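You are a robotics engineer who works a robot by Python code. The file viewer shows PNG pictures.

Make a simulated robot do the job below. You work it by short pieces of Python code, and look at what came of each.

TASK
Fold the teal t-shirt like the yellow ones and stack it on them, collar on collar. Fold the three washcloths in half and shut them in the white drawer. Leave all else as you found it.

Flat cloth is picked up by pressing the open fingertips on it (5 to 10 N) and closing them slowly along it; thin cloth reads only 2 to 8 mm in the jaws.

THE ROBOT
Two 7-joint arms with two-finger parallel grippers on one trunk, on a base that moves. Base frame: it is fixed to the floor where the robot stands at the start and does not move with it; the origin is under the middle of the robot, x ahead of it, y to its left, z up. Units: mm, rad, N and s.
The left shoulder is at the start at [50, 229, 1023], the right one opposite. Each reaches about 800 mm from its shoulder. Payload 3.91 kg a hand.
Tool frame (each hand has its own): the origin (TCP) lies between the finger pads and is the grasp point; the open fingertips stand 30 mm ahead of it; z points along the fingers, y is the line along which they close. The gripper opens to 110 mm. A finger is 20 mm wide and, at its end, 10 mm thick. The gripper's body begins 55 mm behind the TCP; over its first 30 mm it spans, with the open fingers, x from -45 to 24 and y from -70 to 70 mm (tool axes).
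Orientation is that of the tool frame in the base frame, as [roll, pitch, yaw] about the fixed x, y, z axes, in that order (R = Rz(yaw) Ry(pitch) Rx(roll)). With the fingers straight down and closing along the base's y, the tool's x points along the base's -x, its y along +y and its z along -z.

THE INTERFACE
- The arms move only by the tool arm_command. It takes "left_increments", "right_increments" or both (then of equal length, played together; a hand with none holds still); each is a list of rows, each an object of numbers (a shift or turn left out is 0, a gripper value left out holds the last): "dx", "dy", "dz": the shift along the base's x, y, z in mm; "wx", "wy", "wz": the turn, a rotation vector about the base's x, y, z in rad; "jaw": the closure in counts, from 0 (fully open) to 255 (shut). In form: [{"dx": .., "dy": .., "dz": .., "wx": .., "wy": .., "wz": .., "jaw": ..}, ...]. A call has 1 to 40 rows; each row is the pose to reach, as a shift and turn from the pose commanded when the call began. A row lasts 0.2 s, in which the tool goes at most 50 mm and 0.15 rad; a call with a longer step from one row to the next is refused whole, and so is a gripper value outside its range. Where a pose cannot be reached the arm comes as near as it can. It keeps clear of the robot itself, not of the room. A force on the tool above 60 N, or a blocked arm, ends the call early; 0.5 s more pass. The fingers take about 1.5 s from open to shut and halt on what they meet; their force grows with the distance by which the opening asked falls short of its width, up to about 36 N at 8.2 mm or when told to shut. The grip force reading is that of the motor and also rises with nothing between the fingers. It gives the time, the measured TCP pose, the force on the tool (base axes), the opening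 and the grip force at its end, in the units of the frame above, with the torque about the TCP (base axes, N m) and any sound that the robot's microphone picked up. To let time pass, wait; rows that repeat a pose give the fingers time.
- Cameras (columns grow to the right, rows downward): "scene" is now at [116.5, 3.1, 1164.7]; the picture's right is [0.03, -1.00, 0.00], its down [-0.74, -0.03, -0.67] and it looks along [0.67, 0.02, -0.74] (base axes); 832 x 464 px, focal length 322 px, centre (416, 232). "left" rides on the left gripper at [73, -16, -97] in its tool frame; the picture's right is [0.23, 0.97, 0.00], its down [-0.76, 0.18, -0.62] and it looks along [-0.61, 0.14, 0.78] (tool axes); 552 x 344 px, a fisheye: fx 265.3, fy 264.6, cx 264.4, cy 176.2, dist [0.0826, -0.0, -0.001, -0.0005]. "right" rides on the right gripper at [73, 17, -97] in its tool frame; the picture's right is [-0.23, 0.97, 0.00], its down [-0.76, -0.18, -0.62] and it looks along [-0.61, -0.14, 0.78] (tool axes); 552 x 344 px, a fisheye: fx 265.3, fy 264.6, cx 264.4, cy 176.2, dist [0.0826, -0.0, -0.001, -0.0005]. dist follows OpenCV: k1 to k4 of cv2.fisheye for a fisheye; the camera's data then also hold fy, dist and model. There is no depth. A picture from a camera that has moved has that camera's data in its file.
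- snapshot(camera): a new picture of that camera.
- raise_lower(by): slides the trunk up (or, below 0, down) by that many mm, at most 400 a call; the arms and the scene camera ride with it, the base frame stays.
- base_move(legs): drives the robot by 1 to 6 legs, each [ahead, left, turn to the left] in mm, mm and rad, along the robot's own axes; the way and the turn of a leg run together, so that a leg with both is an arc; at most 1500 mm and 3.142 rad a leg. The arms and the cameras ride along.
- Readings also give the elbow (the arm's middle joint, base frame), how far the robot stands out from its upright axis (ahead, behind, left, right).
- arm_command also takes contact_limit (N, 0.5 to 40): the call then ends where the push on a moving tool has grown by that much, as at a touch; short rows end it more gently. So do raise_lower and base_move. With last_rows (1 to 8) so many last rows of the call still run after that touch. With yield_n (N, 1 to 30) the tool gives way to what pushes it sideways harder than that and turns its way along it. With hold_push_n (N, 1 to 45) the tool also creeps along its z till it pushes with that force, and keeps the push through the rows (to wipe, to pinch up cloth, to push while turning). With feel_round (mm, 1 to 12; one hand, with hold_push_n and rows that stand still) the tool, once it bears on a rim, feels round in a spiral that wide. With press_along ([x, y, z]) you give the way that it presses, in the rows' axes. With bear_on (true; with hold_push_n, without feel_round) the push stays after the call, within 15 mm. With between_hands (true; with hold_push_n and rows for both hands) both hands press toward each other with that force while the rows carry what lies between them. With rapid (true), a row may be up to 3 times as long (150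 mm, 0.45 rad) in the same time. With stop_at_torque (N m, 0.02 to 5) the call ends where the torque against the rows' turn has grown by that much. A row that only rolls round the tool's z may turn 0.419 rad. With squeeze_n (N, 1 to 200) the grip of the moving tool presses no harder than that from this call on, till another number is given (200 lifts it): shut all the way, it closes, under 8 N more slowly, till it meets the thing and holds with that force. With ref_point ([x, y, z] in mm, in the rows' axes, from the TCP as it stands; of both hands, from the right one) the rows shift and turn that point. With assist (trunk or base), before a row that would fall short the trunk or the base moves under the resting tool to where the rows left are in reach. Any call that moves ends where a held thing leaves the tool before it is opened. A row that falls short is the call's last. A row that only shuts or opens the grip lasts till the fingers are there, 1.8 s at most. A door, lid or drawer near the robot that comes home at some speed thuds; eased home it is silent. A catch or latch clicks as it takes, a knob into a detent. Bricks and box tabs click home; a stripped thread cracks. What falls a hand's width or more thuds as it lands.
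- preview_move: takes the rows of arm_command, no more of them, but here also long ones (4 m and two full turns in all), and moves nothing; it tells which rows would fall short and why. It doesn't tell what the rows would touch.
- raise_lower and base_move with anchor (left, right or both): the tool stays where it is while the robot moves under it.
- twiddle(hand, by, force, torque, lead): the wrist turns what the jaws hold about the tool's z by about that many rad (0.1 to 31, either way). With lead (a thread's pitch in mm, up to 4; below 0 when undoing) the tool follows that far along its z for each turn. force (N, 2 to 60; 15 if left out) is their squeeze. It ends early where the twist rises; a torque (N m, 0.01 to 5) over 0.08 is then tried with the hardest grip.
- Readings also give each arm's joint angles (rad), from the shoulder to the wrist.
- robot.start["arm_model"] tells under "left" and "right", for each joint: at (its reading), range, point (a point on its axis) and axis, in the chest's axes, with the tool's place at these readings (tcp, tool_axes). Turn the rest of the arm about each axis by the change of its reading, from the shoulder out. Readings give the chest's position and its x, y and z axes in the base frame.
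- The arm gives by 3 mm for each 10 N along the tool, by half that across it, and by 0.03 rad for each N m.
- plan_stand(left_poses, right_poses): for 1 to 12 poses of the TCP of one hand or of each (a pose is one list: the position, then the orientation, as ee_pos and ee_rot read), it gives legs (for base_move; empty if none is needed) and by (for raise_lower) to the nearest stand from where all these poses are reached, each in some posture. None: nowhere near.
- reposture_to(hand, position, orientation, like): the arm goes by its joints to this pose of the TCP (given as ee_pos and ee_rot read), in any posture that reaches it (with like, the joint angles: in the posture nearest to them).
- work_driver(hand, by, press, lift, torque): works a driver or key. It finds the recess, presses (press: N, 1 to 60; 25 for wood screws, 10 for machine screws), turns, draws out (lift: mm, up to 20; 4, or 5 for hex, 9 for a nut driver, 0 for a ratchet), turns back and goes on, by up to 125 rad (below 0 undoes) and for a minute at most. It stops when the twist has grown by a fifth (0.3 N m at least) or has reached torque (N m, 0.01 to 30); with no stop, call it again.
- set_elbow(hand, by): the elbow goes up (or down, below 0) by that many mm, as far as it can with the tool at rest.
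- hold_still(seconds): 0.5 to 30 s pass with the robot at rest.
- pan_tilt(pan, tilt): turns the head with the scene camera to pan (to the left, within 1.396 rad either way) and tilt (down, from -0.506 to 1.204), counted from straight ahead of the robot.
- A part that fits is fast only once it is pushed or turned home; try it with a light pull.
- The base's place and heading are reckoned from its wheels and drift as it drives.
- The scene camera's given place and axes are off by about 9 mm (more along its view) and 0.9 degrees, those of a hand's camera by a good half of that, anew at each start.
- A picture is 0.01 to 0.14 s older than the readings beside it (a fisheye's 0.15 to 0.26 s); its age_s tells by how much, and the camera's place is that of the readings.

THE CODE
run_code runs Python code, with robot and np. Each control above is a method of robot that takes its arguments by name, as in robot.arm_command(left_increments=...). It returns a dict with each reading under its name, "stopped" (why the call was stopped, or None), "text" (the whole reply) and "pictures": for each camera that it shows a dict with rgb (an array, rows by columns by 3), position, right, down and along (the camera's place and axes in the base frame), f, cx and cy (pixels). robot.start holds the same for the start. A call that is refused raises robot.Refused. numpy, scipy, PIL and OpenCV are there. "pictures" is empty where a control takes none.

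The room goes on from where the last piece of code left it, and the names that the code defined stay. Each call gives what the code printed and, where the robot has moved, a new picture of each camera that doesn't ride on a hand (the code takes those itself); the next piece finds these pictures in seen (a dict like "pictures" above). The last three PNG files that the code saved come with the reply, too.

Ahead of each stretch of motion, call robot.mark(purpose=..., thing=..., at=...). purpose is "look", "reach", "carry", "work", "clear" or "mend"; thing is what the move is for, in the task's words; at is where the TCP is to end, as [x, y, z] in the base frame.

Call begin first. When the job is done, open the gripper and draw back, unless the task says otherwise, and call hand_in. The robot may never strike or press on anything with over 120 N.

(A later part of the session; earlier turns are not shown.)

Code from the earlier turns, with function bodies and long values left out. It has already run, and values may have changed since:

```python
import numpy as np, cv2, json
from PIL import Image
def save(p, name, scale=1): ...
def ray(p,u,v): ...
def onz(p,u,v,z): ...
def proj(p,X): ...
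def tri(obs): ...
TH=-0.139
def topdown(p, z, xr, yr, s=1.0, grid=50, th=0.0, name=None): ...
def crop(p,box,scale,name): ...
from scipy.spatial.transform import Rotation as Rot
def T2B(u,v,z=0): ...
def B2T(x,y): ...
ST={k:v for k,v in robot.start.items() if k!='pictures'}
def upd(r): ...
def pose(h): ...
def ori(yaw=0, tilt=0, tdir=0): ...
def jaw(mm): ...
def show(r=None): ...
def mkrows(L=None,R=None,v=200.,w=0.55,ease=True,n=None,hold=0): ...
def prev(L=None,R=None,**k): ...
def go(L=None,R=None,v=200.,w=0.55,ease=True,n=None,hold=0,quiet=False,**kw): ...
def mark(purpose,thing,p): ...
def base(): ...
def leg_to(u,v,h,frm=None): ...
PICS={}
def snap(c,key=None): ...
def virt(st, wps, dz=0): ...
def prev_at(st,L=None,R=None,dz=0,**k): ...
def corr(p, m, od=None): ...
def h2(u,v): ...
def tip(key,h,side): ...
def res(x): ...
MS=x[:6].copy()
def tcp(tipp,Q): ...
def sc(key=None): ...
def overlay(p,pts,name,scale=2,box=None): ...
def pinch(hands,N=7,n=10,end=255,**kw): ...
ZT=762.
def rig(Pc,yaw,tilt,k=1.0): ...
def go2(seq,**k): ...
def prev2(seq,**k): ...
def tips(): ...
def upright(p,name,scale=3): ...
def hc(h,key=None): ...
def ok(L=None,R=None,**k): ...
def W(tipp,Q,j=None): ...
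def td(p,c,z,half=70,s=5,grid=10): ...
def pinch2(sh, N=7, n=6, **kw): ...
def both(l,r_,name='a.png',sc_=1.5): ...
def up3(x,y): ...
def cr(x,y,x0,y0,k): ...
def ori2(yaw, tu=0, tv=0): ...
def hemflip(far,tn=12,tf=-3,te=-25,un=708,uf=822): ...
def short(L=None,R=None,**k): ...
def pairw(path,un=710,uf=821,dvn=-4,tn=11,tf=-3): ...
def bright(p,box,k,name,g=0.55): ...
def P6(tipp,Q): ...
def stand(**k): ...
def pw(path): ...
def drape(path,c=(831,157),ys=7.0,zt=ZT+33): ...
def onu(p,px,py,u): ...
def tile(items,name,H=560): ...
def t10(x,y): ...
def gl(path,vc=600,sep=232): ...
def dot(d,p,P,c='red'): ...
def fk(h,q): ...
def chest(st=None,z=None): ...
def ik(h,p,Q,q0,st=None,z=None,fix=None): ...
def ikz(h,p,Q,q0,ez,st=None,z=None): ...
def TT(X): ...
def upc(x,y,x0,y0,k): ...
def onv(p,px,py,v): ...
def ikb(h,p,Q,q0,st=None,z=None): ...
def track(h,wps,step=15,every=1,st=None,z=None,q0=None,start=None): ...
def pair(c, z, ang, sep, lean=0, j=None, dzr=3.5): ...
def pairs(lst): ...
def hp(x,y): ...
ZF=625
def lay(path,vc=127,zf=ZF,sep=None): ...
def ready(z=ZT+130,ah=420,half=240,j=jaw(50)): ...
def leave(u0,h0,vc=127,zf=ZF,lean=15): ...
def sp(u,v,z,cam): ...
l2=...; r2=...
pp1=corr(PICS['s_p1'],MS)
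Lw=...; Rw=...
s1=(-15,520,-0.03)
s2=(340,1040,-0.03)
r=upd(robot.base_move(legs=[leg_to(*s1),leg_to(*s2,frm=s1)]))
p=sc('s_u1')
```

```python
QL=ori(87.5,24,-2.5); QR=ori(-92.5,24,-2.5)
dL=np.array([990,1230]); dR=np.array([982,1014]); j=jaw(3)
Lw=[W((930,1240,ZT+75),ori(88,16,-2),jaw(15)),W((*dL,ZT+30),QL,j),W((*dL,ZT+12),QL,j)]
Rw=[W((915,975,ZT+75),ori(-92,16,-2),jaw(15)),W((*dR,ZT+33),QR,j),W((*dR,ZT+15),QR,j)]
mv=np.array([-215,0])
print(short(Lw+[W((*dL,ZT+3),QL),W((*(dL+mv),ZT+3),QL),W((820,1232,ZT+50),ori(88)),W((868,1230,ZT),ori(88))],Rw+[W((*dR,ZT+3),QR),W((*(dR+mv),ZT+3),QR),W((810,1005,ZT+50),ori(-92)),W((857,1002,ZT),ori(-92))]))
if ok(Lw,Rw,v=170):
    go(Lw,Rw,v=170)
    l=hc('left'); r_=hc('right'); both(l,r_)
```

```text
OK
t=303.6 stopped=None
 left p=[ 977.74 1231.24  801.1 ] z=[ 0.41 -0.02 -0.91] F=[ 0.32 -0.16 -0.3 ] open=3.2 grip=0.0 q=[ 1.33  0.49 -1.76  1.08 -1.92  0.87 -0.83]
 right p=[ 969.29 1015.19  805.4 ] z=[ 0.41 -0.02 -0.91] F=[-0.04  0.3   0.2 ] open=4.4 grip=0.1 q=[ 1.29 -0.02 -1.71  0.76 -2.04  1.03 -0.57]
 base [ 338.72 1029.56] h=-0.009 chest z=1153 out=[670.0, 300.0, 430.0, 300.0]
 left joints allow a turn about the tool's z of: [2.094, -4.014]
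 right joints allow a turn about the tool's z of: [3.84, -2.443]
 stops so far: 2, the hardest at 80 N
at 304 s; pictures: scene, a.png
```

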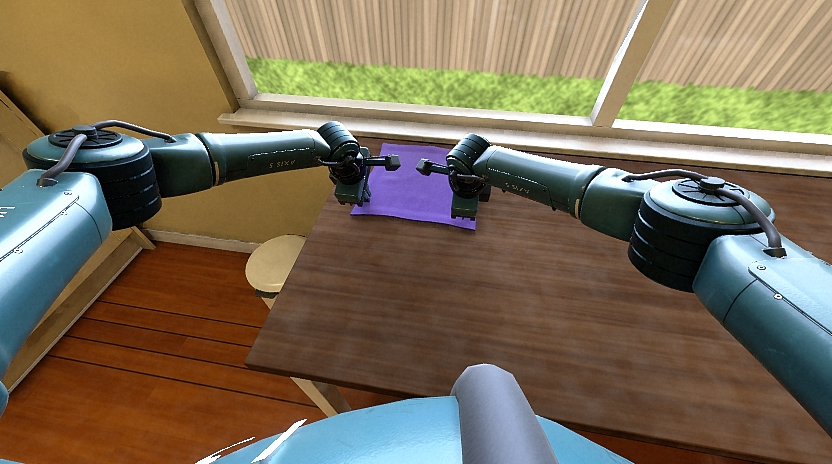

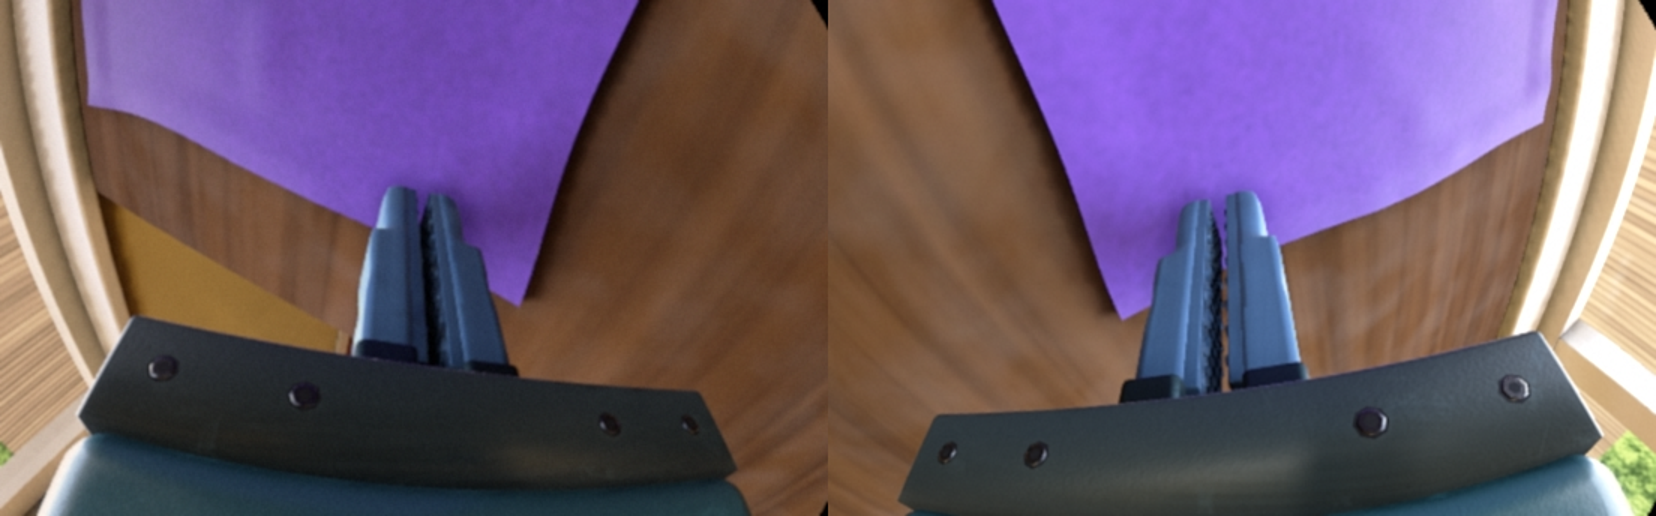

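```python
pL,_=pose('left'); pR,_=pose('right'); mv3=np.array([-215,-5,0])
mark('work','purple washcloth',pL+mv3)
o=mkrows([(pL+mv3,None)],[(pR+mv3,None)],v=75)
for k in o: o[k]=[{'jaw':o[k][0]['jaw']}]*2+o[k]
r=upd(robot.arm_command(hold_push_n=4,press_along=[0,0,-1],**o)); show(r); print(tips())
l=hc('left'); r_=hc('right'); both(l,r_)
p=sc('s_u2'); topdown(p,ZT+3,(660,1100),(930,1350),2.2,50,TH,'top.png')
```

```text
t=307.8 stopped=None
 left p=[ 763.37 1225.49  794.4 ] z=[ 0.42 -0.02 -0.91] F=[ 2.26 -0.29  5.  ] open=2.8 grip=0.1 q=[ 1.23  0.91 -1.83  2.05 -2.48  1.1  -0.17]
 right p=[ 754.58 1009.69  798.3 ] z=[ 0.41 -0.01 -0.91] F=[1.19 0.17 3.6 ] open=4.0 grip=0.0 q=[ 1.27  0.3  -1.85  1.82 -2.39  1.35  0.18]
 base [ 338.72 1029.56] h=-0.009 chest z=1153 out=[450.0, 300.0, 530.0, 360.0]
 left joints allow a turn about the tool's z of: [3.316, -4.014]
 right joints allow a turn about the tool's z of: [3.316, -3.665]
 stops so far: 2, the hardest at 80 N
[array([ 775.85, 1224.88,  767.13]), array([ 767.02, 1009.29,  771.  ])]
at 308 s; pictures: scene, a.png, top.png
```

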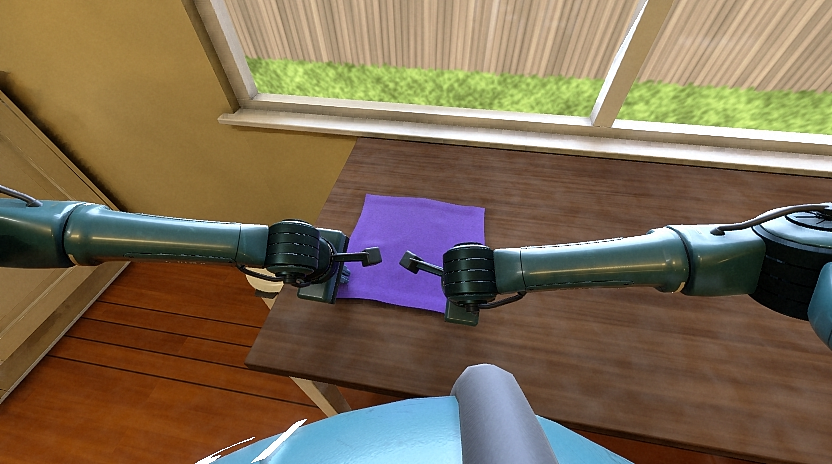

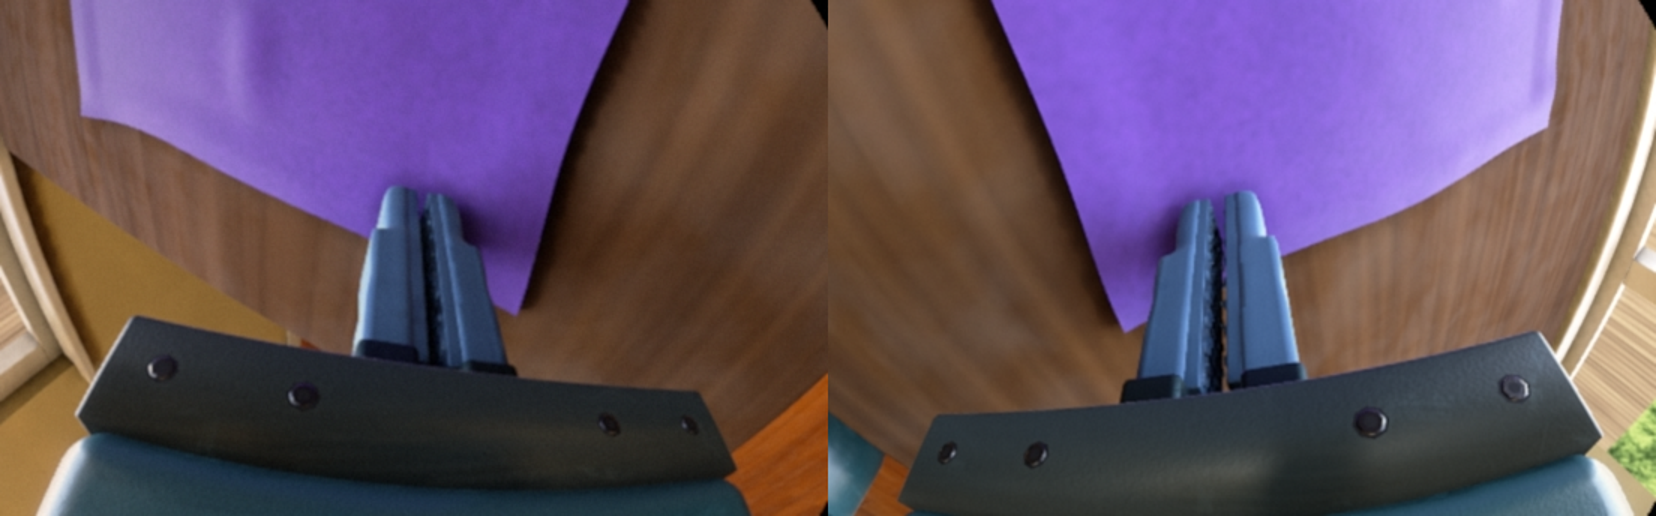

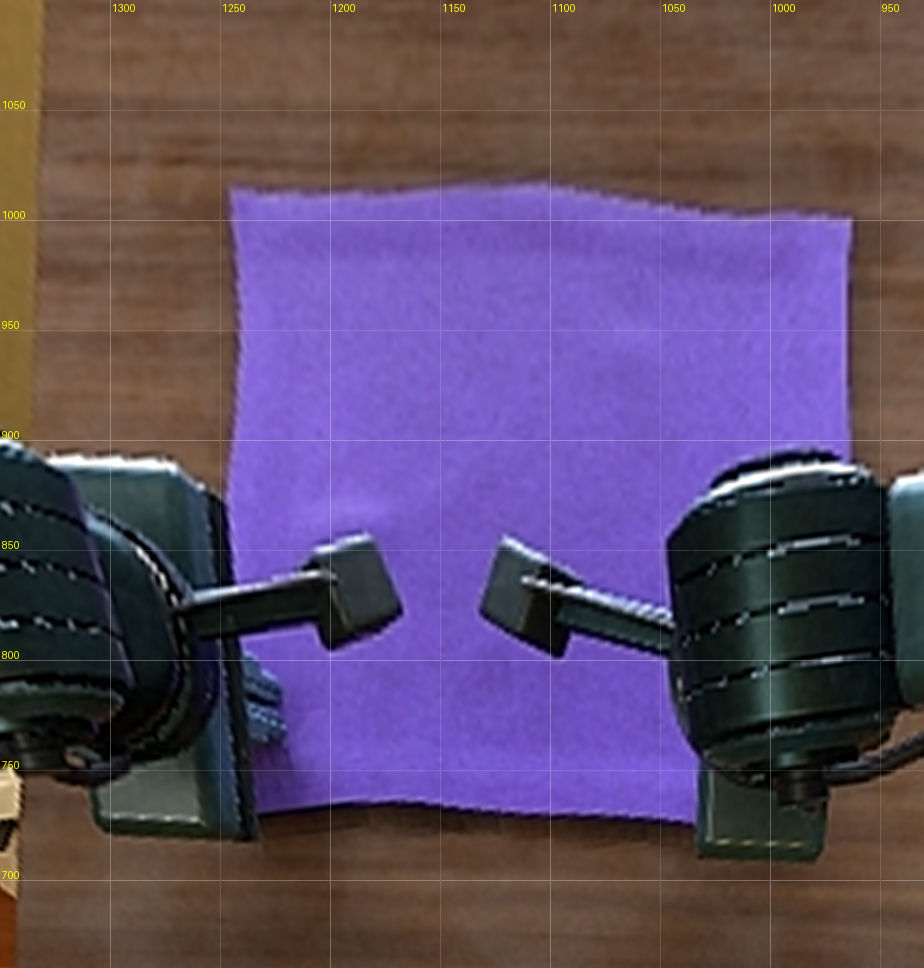

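```python
a,b=tips()
gL=np.array([862,1219]); gR=np.array([853,991]); QL=ori(87.3); QR=ori(-92.7)
Lw=[W(a+[0,0,18],ori(87.5,21,-2.5),jaw(8)),W((*(gL+[-40,2]),ZT+52),ori(87.3,8,0),jaw(40)),W((*gL,ZT+45),QL,jaw(48))]
Rw=[W(b+[0,0,18],ori(-92.5,21,-2.5),jaw(8)),W((*(gR+[-40,6]),ZT+52),ori(-92.7,8,0),jaw(40)),W((*gR,ZT+45),QR,jaw(48))]
mark('reach','purple washcloth',(*gL,ZT+33))
if ok(Lw,Rw,v=120):
    go(Lw,Rw,v=120,quiet=True)
    l=hc('left','l_u'); r_=hc('right','r_u')
    A=topdown(l,ZT+3,(680,1040),(1090,1290),3,10,TH); B=topdown(r_,ZT+3,(680,1040),(920,1120),3,10,TH)
    Image.fromarray(np.hstack([A,B])).save('top.png'); show()
```

```text
t=309.9 stopped=None
 left p=[ 860.35 1219.36  834.5 ] z=[-0.01 -0.   -1.  ] F=[ 0.32 -0.16 -0.3 ] open=46.8 grip=0.1 q=[ 1.38  0.61 -1.69  1.39 -1.68  1.32 -0.8 ]
 right p=[851.57 991.25 835.  ] z=[-0.01 -0.   -1.  ] F=[-0.35  0.35  0.  ] open=46.4 grip=0.1 q=[ 1.34  0.21 -1.63  1.21 -1.74  1.4  -0.51]
 base [ 338.72 1029.56] h=-0.009 chest z=1153 out=[580.0, 300.0, 460.0, 340.0]
at 310 s; pictures: scene, top.png
```

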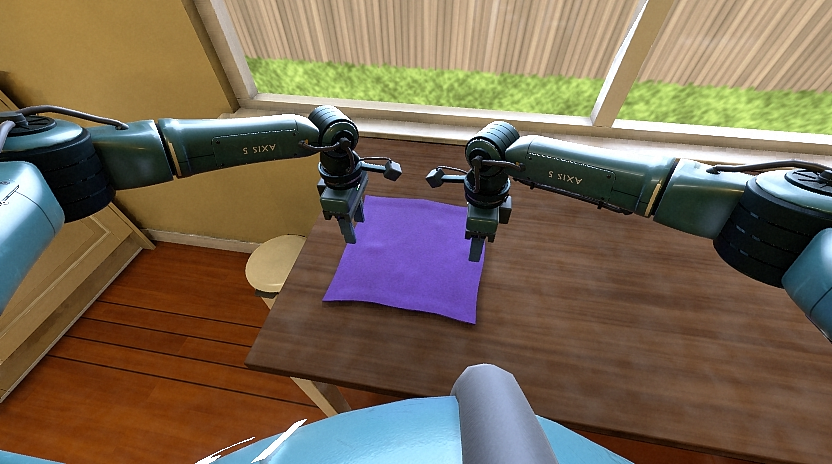

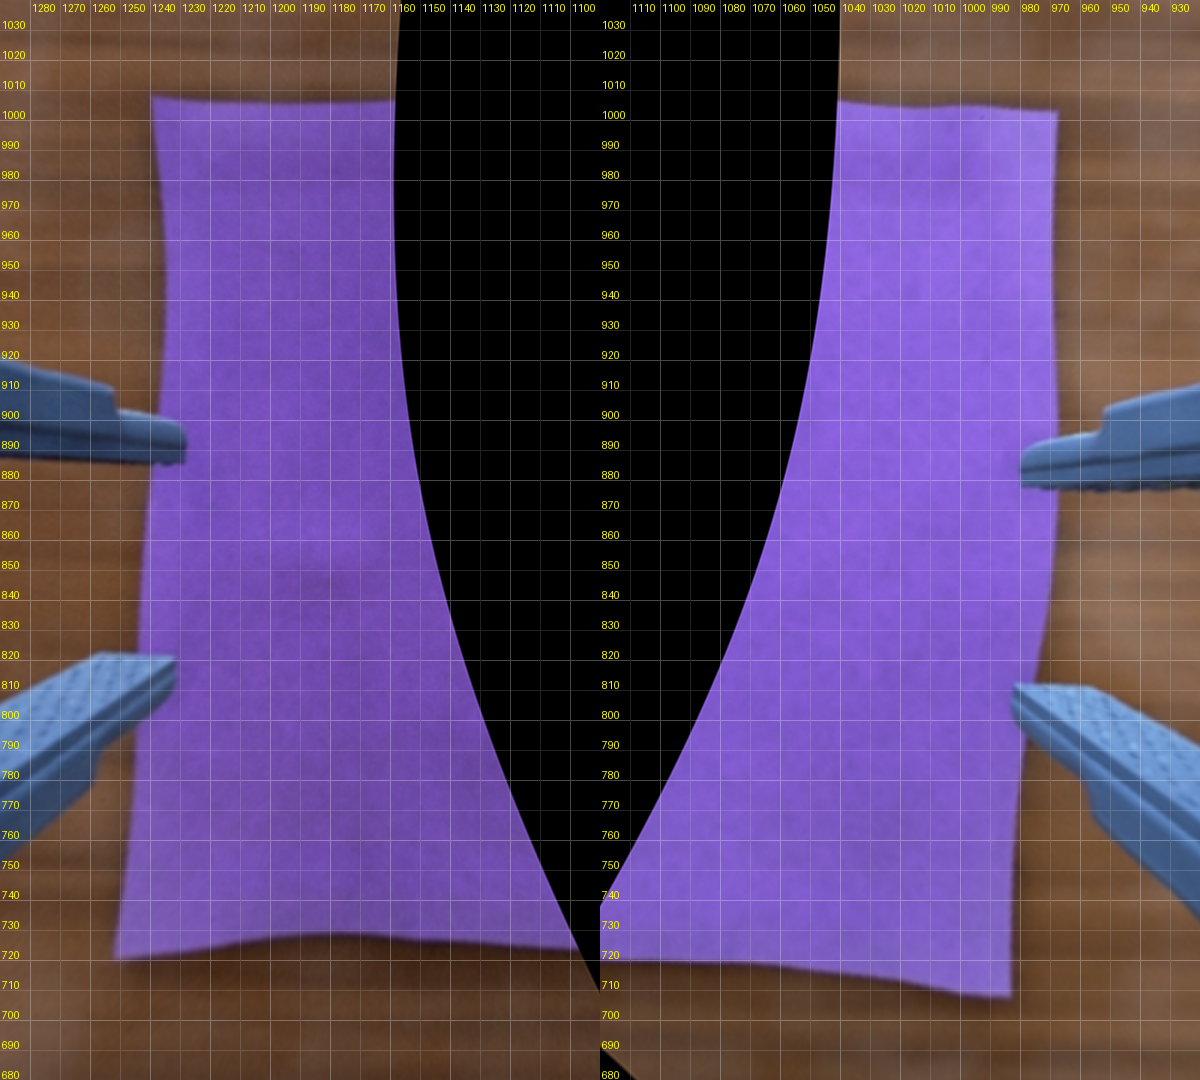

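```python
gL=np.array([865,1218]); gR=np.array([857.5,991.5])
go([W((*gL,ZT+20),QL,jaw(48)),W((*gL,ZT+5),QL)],[W((*gR,ZT+22),QR,jaw(48)),W((*gR,ZT+8),QR)],v=70,quiet=True)
mark('work','purple washcloth',(*gL,ZT+33))
r=pinch2({'left':(0,0),'right':(0,0)},N=7,n=6)
print(tips())
l=hc('left'); r_=hc('right'); both(l,r_)
A=topdown(l,ZT+3,(690,1030),(1100,1280),2.5,10,TH); B=topdown(r_,ZT+3,(690,1030),(930,1110),2.5,10,TH)
Image.fromarray(np.hstack([A,B])).save('top.png')
```

```text
t=315.4 stopped=None
 left p=[ 865.97 1217.43  793.3 ] z=[ 0.01 -0.   -1.  ] F=[ 1.6  -0.58  6.4 ] open=4.2 grip=36.0 q=[ 1.31  0.56 -1.71  1.3  -1.72  1.24 -0.82]
 right p=[858.07 991.75 797.4 ] z=[ 0.  0. -1.] F=[-1.4   0.61  7.6 ] open=4.2 grip=36.1 q=[ 1.28  0.18 -1.66  1.12 -1.77  1.32 -0.55]
 base [ 338.72 1029.56] h=-0.009 chest z=1153 out=[580.0, 300.0, 450.0, 330.0]
 left joints allow a turn about the tool's z of: [2.094, -3.84]
 right joints allow a turn about the tool's z of: [3.665, -2.443]
 stops so far: 2, the hardest at 80 N
[array([ 866.17, 1217.42,  763.3 ]), array([858.21, 991.9 , 767.4 ])]
at 315 s; pictures: scene, a.png, top.png
```

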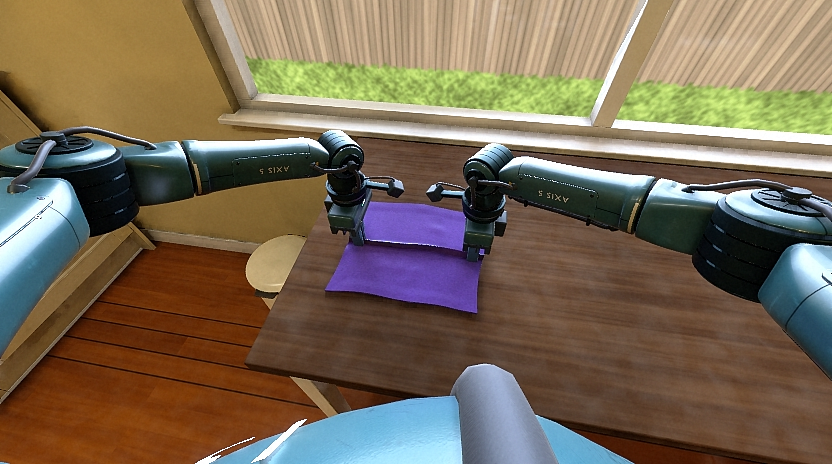

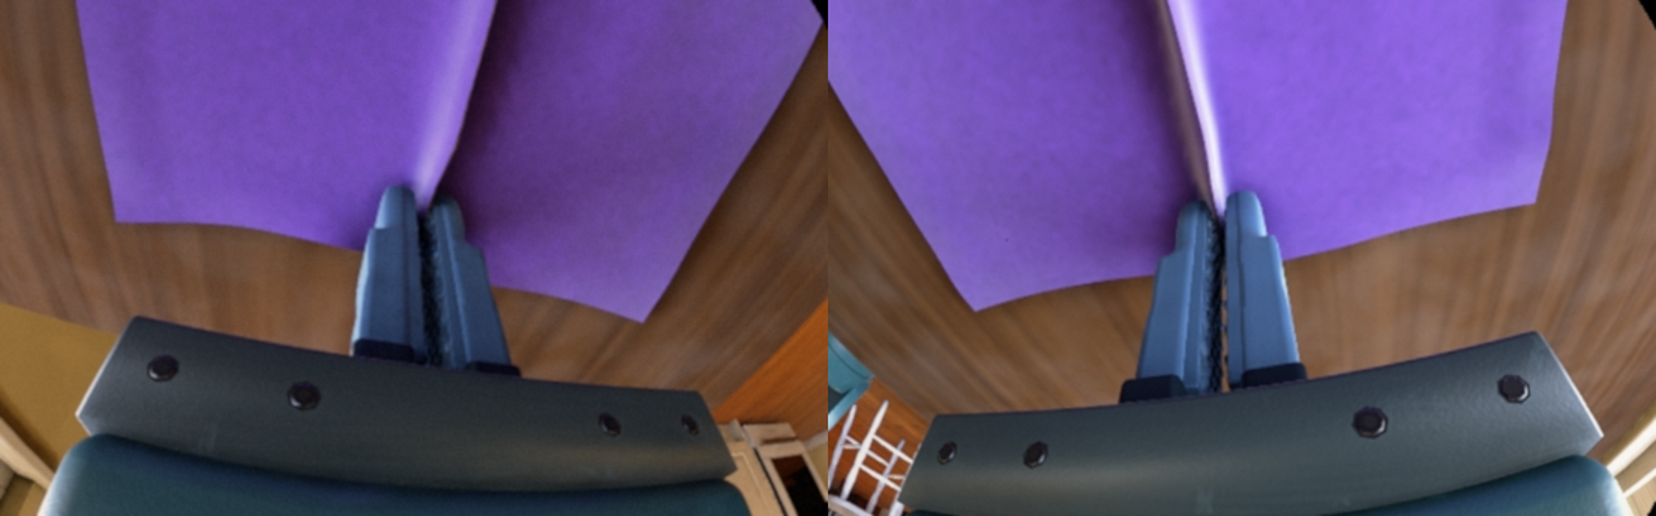

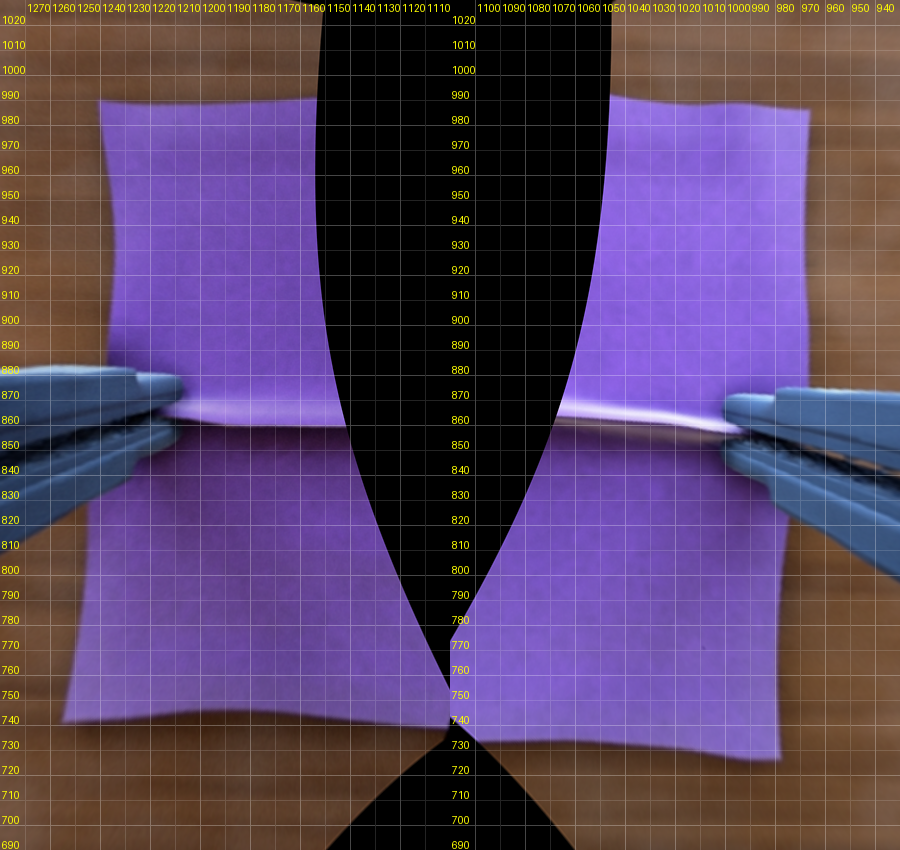

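```python
a,b=tips(); c0=(a+b)[:2]/2; SEP=np.linalg.norm((a-b)[:2]); print(c0,SEP)
hd=np.degrees(base()[2]); bb=base()
c1=bb[:2]+Rot.from_euler('z',bb[2]).apply([518,10,0])[:2]
Lw,Rw=pairs([(c0,ZT+50,-2.2,SEP),(c0+[0,-5],ZT+135,-2,SEP),(c1,ZT+185,hd,SEP)])
if ok(Lw,Rw,v=110):
    go(Lw,Rw,v=110,quiet=True)
    p=sc('s_u3'); crop(p,(300,120,560,330),5,'b.png')
    if min(ST['left_opening'],ST['right_opening'])>3:
        mark('carry','purple washcloth',(395,235,690))
        s1=(-20,520,-0.035); s2=(-25,130,-0.035)
        r=upd(robot.base_move(legs=[leg_to(*s1),leg_to(*s2,frm=s1)])); show(r)
        p=sc('s_d5'); l=hc('left','l_d5'); r_=hc('right','r_d5'); both(l,r_)
        topdown(p,638,(270,620),(-110,330),2.5,50,TH,'top.png')
```

```text
[ 862.19 1104.66] 225.66155812073367
t=327.4 stopped=None
 left p=[491.64 235.29 972.6 ] z=[-0.01  0.   -1.  ] F=[ 0.24 -0.27 -0.7 ] open=4.2 grip=36.1 q=[ 1.59  0.49 -1.57  1.45 -1.55  1.59 -0.61]
 right p=[481.54   8.7  976.4 ] z=[-0.   -0.01 -1.  ] F=[ 0.06  0.31 -0.3 ] open=4.2 grip=35.6 q=[ 1.56  0.43 -1.51  1.41 -1.59  1.63 -0.59]
 base [-37.49 136.62] h=-0.051 chest z=1153 out=[580.0, 300.0, 420.0, 400.0]
 stops so far: 2, the hardest at 80 N
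at 328 s; pictures: scene, b.png, a.png, top.png
```

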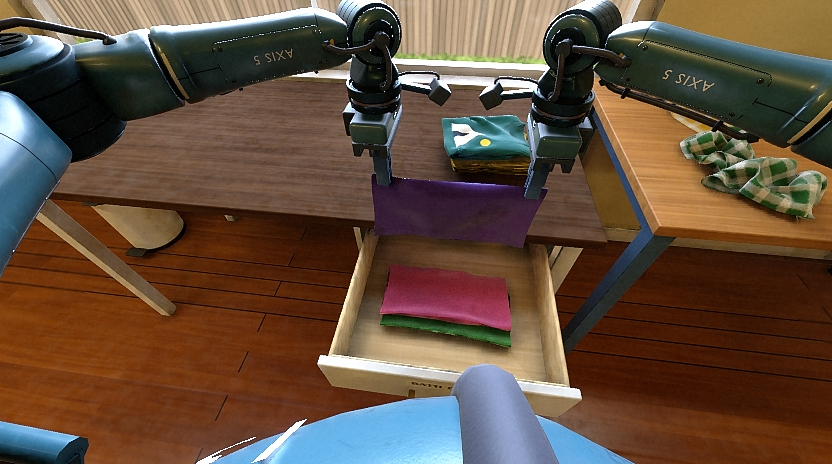

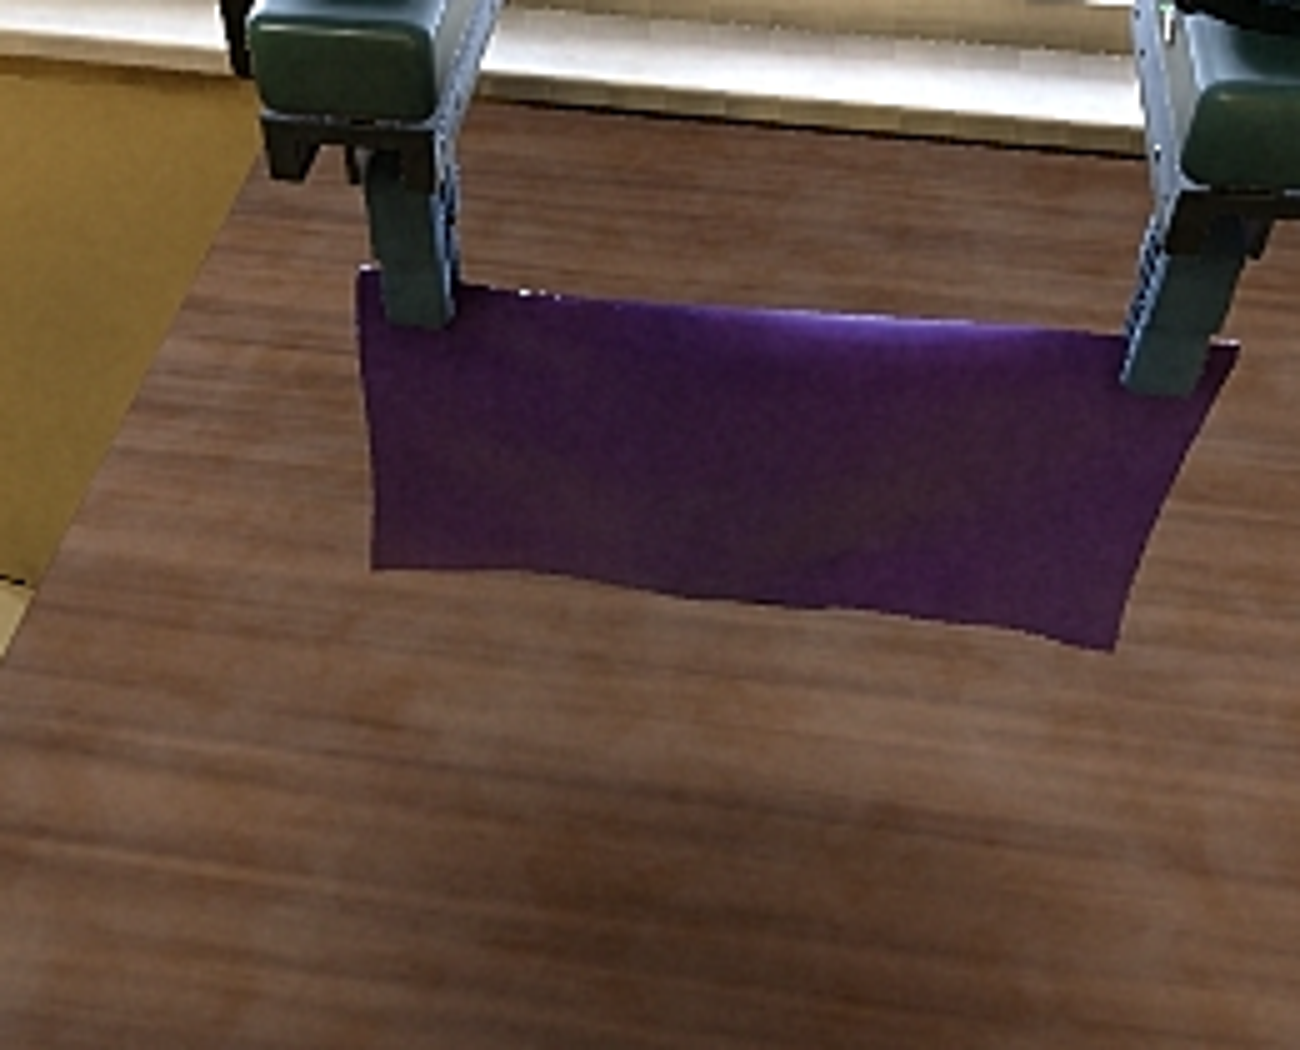

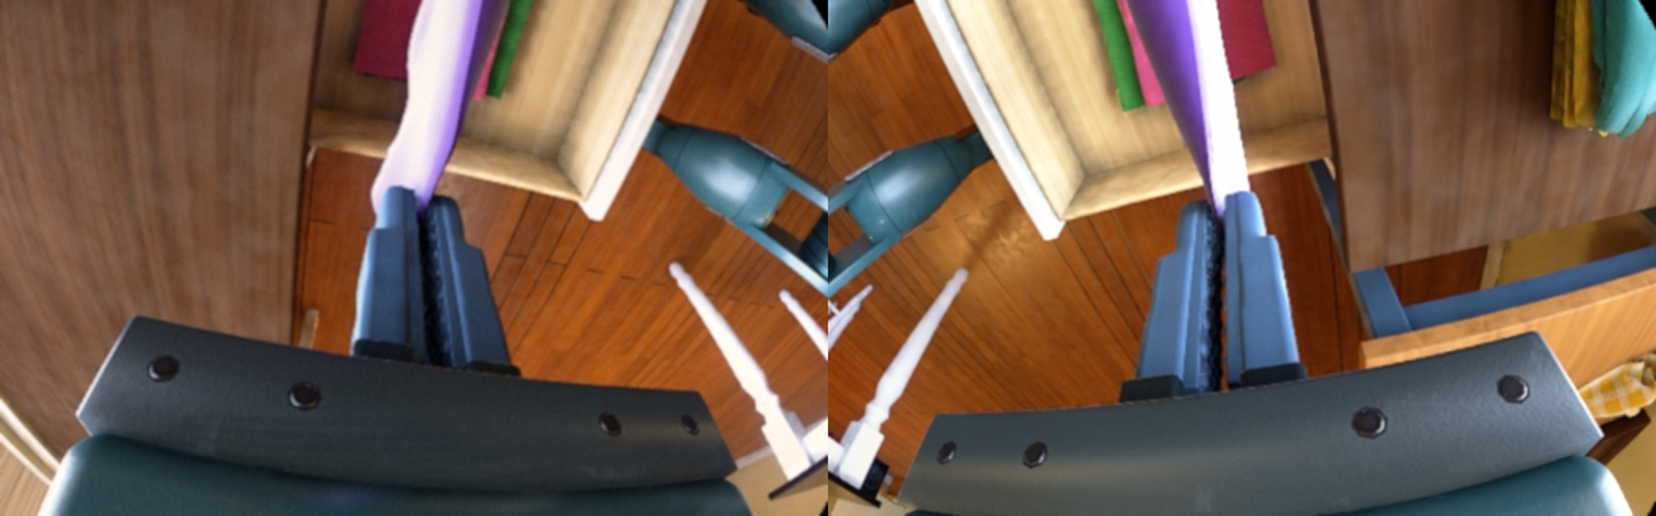

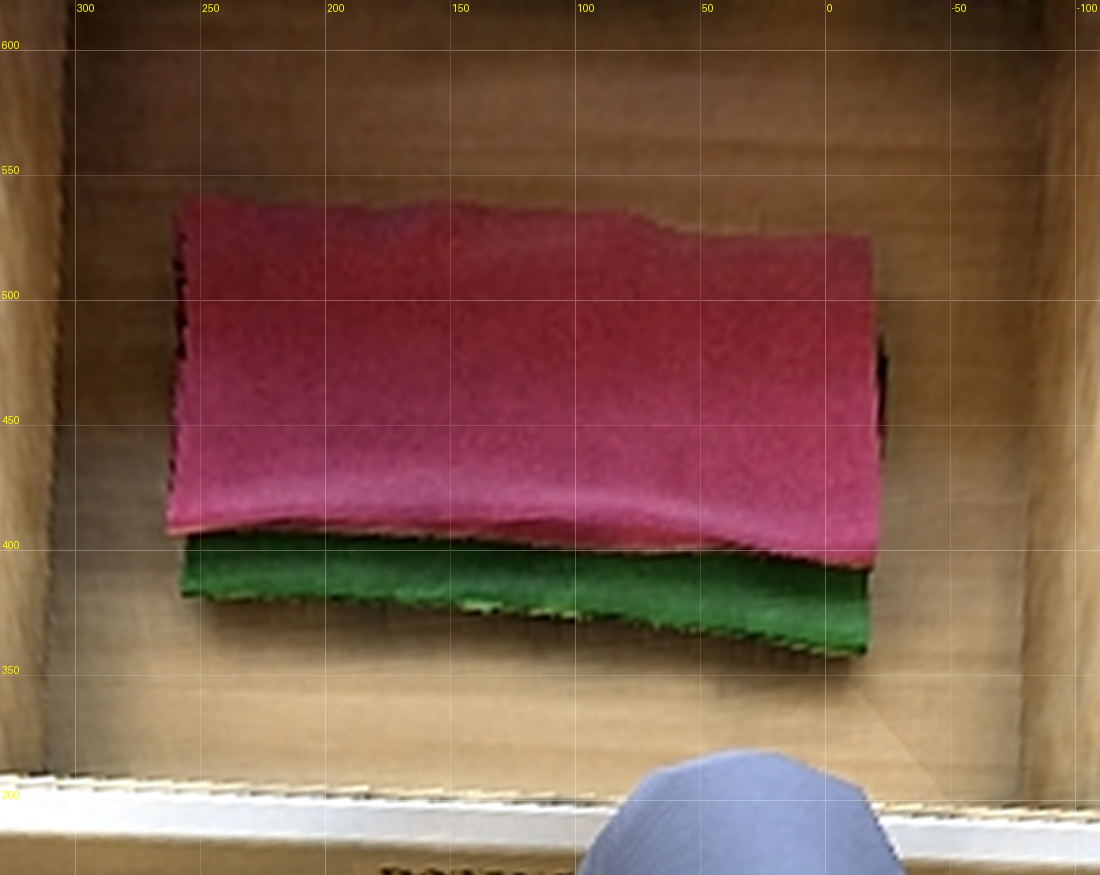

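```python
l2c,r2c=l2,r2
X,e=tri([(l,*hp(481,100)),(p,*sp(407,263,638,p))]);print('L fold corner',TT(X),e)
X,e=tri([(r_,*hp(1147,106)),(p,*sp(393,-19,638,p))]);print('R fold corner',TT(X),e)
X,e=tri([(l,*hp(354,71)),(p,*sp(540,259,638,p))]);print('L open corner',TT(X),e)
X,e=tri([(r_,*hp(1277,65)),(p,*sp(524,-17,638,p))]);print('R open corner',TT(X),e)
X,e=tri([(l,*hp(481,100)),(l2c,*hp(347,735-516))]);print('L fold corner (hand only)',TT(X),e)
X,e=tri([(r_,*hp(1147,106)),(r2c,*hp(1299,738-516))]);print('R fold corner (hand only)',TT(X),e)
for xy in [(375,234),(523,249),(450,240)]: print(onu(p,*xy,486),TT(onz(p,*xy,816)))
crop(l,(200,0,420,160),4,'a.png');crop(r_,(130,0,350,160),4,'b.png')
```

```text
L fold corner [403.31 260.08 644.9 ] [1.6, 1.6]
R fold corner [389.02 -13.64 645.97] [3.3, 3.3]
L open corner [540.94 256.72 635.86] [2.6, 2.6]
R open corner [533.88 -16.34 622.86] [4.3, 4.3]
L fold corner (hand only) [404.64 257.18 649.31] [0.3, 0.3]
R fold corner (hand only) [395.76  -5.09 665.25] [1.4, 1.4]
[486.   268.05 812.1 ] [482.72 267.04 816.  ]
[486.   -18.59 797.84] [471.17 -12.52 816.  ]
[486.   122.08 809.64] [480.67 122.39 816.  ]
at 328 s; pictures: a.png, b.png
```

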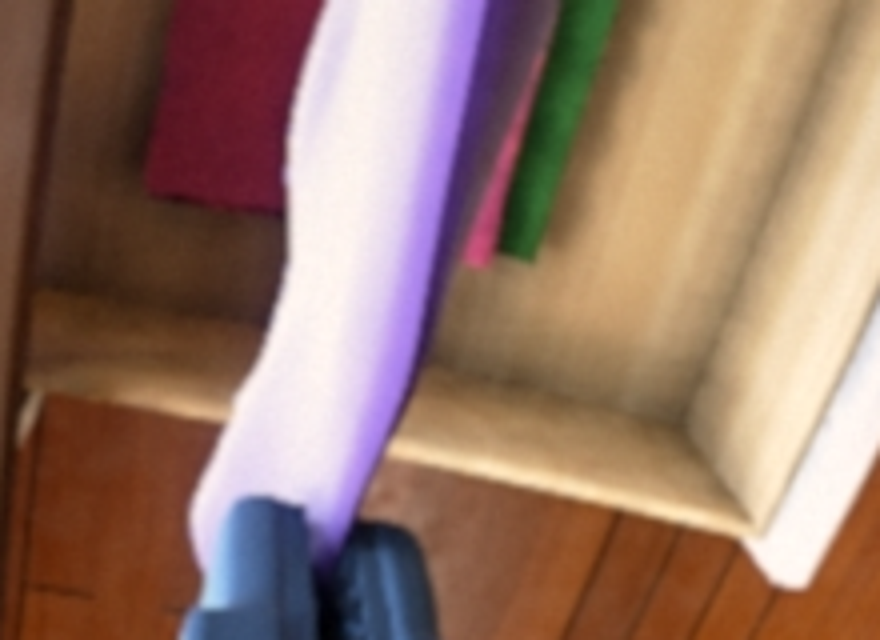

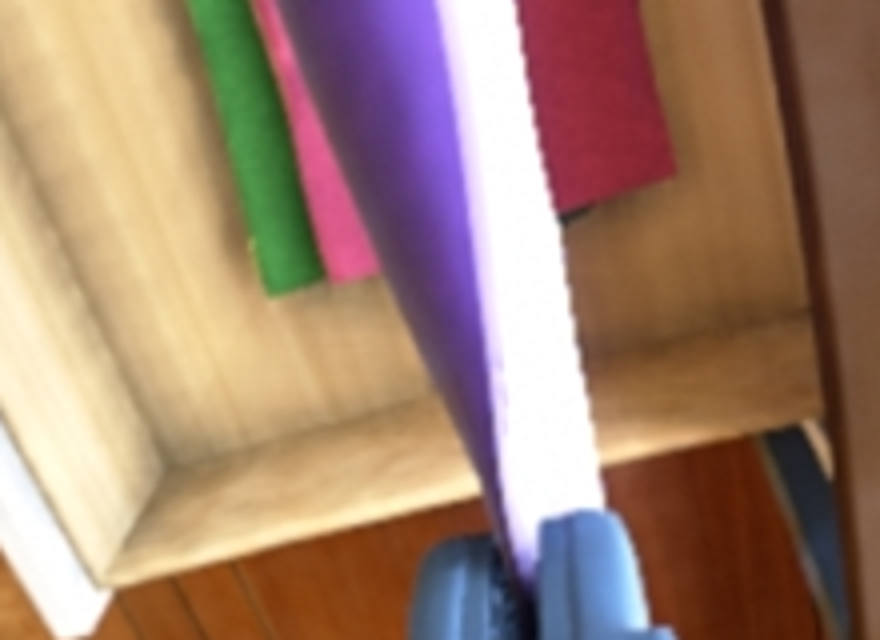

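```python
AD=-2.5
path=[(526,215,0),(533,162,2),(521,136,4),(491,115,7),(450,77,11)]
Lw,Rw=lay(path,vc=120)
if ok(Lw,Rw,v=110):
    go(Lw,Rw,v=110,quiet=True)
    l=hc('left'); r_=hc('right'); both(l,r_)
    p=sc(); crop(p,(310,200,590,400),5,'b.png'); show()
```

```text
t=332.0 stopped=None
 left p=[448.43 232.37 731.  ] z=[ 0.19 -0.01 -0.98] F=[ 0.54 -0.23 -0.3 ] open=4.2 grip=35.7 q=[ 1.19  0.49 -1.8   1.52 -2.11  1.08 -0.34]
 right p=[439.04   7.2  735.8 ] z=[ 0.19 -0.   -0.98] F=[-0.06  0.4   0.1 ] open=4.2 grip=36.0 q=[ 1.17  0.46 -1.76  1.5  -2.12  1.12 -0.36]
 base [-37.46 136.43] h=-0.051 chest z=1153 out=[520.0, 300.0, 430.0, 420.0]
at 332 s; pictures: scene, a.png, b.png
```

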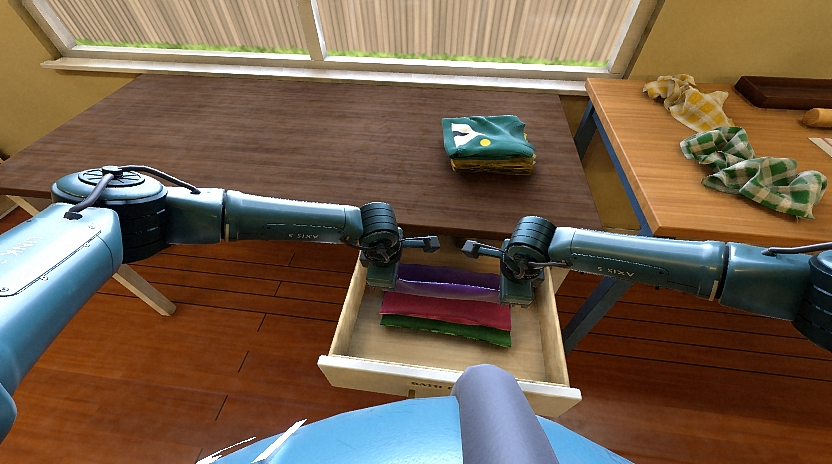

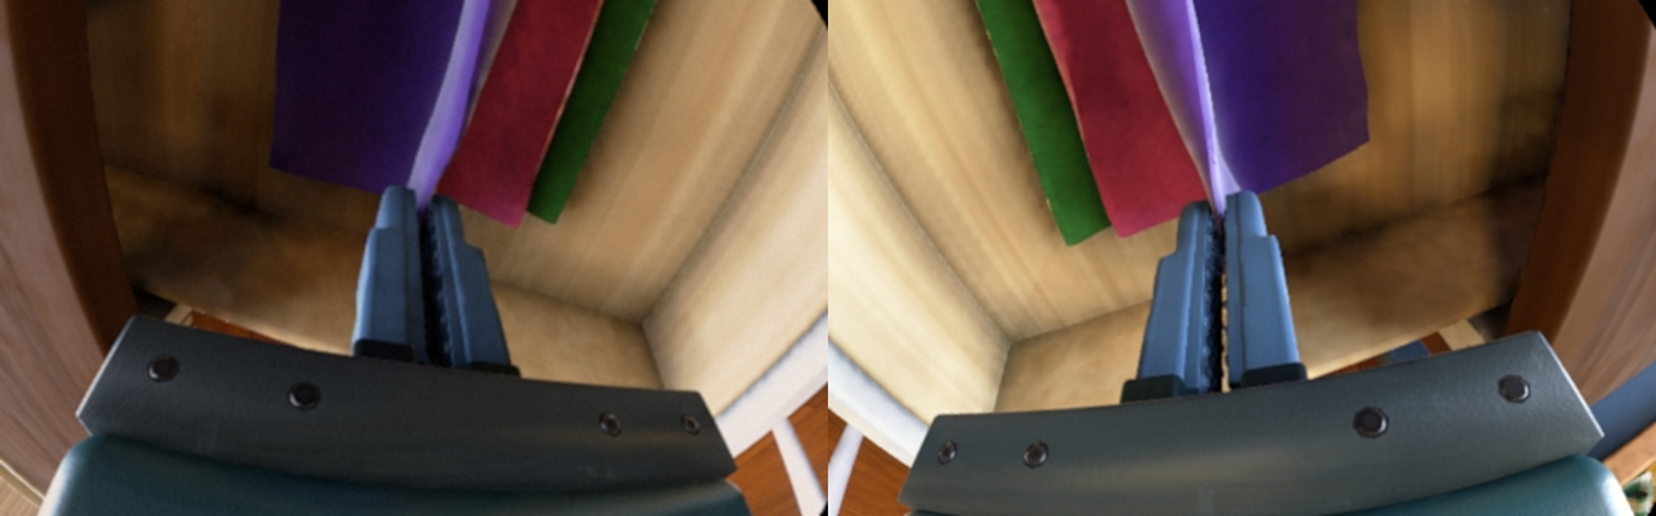

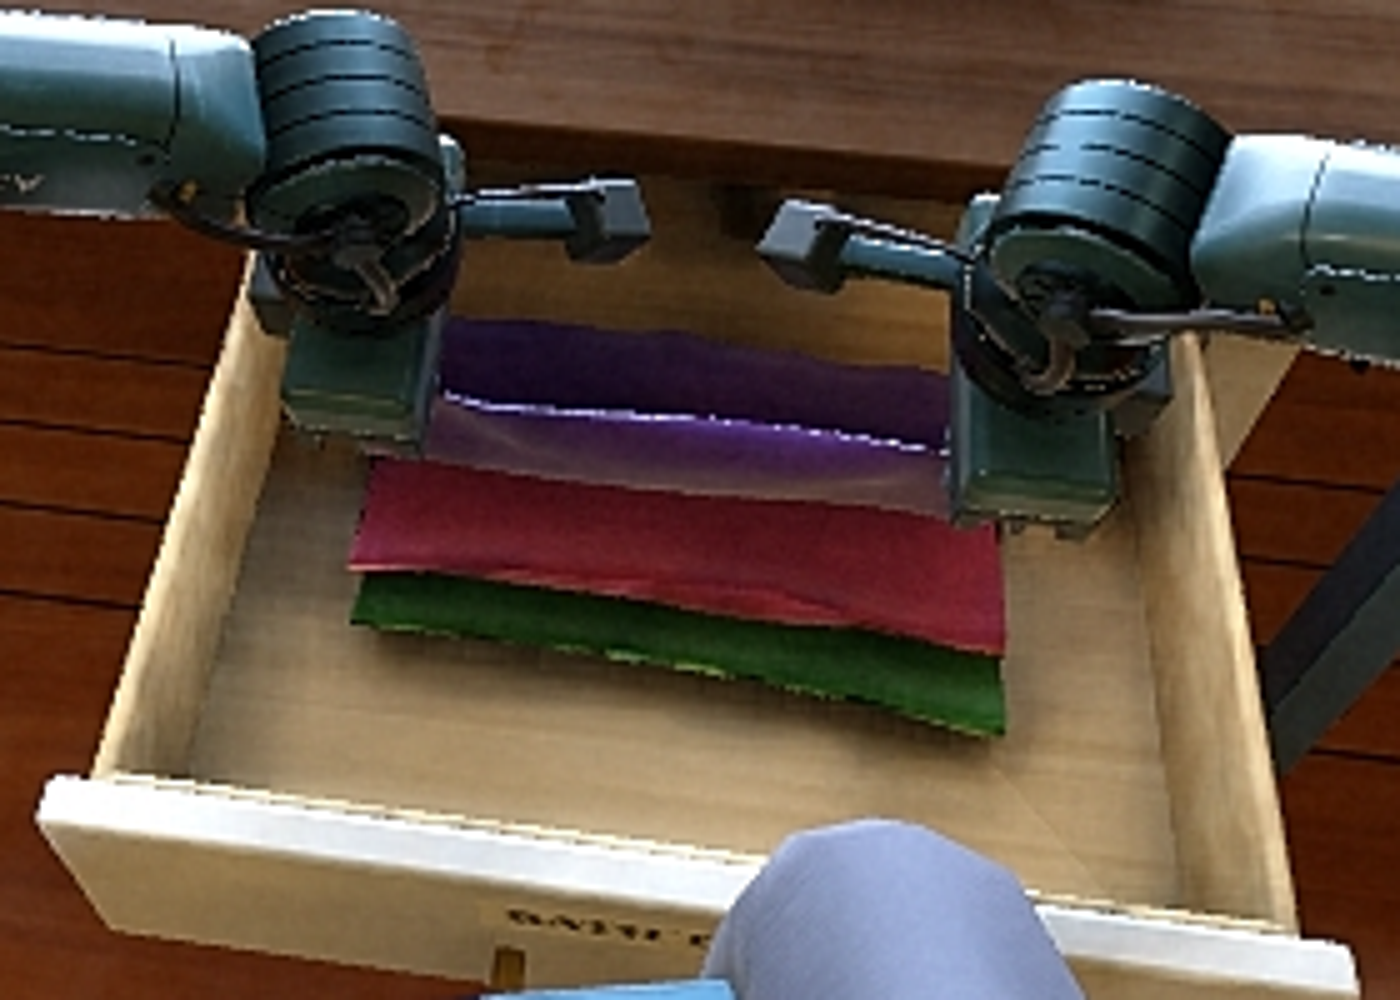

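```python
Lw,Rw=lay([(420,50,14),(404,36,15)],vc=120)
L1,R1,L2,R2=leave(404,36,vc=120)
R2=[W((360,0,ZF+150),ori(-92.5),jaw(18)),W((285,-60,ZT+45),ori(-92.5),jaw(4))]
L2=[L2[0],ready(ah=400)[0]]
push=[W((225,-20,ZT+5),ori(-92)),W((218,0,706),ori(-92)),W((540,-10,706),ori(-92))]
print(short(None,Rw+R1+R2+push))
if ok(Lw+L1+L2,Rw+R1+R2):
    r=go(Lw,Rw,v=70,quiet=True)
    l=hc('left'); r_=hc('right'); print(ST['left_wrist_force'],ST['right_wrist_force'])
    mark('clear','purple washcloth',L2[-1][0])
    if not r['stopped']:
        r=go(L1,R1,v=45,w=0.3,quiet=True)
        l2=hc('left'); r2=hc('right')
        if not r['stopped']: go(L2,R2,v=180)
        p=sc('s_d6'); crop(p,(310,200,590,420),5,'b.png'); topdown(p,645,(270,620),(-90,350),2.5,50,TH,'top.png')
        Image.fromarray(np.vstack([np.hstack([l['rgb'],r_['rgb']]),np.hstack([l2['rgb'],r2['rgb']])])).resize((1656,1032),Image.BICUBIC).save('a.png')
```

```text
OK
[0.7, -0.5, -0.3] [0.5, 0.3, 0.0]
t=338.4 stopped=None
 left p=[373.9  355.13 922.1 ] z=[-0.  0. -1.] F=[ 0.54 -0.23 -0.4 ] open=48.2 grip=0.0 q=[ 1.51  1.03 -1.64  2.05 -1.66  1.48 -0.54]
 right p=[285.29 -60.15 836.8 ] z=[-0.01  0.01 -1.  ] F=[-0.41  0.04  0.2 ] open=3.2 grip=0.1 q=[ 1.28  0.92 -1.72  2.2  -1.94  1.37 -0.24]
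 base [-37.46 136.43] h=-0.051 chest z=1154 out=[450.0, 300.0, 550.0, 520.0]
 left joints allow a turn about the tool's z of: [2.443, -3.491]
 right joints allow a turn about the tool's z of: [3.316, -2.793]
 stops so far: 2, the hardest at 80 N
at 338 s; pictures: scene, b.png, top.png, a.png
```

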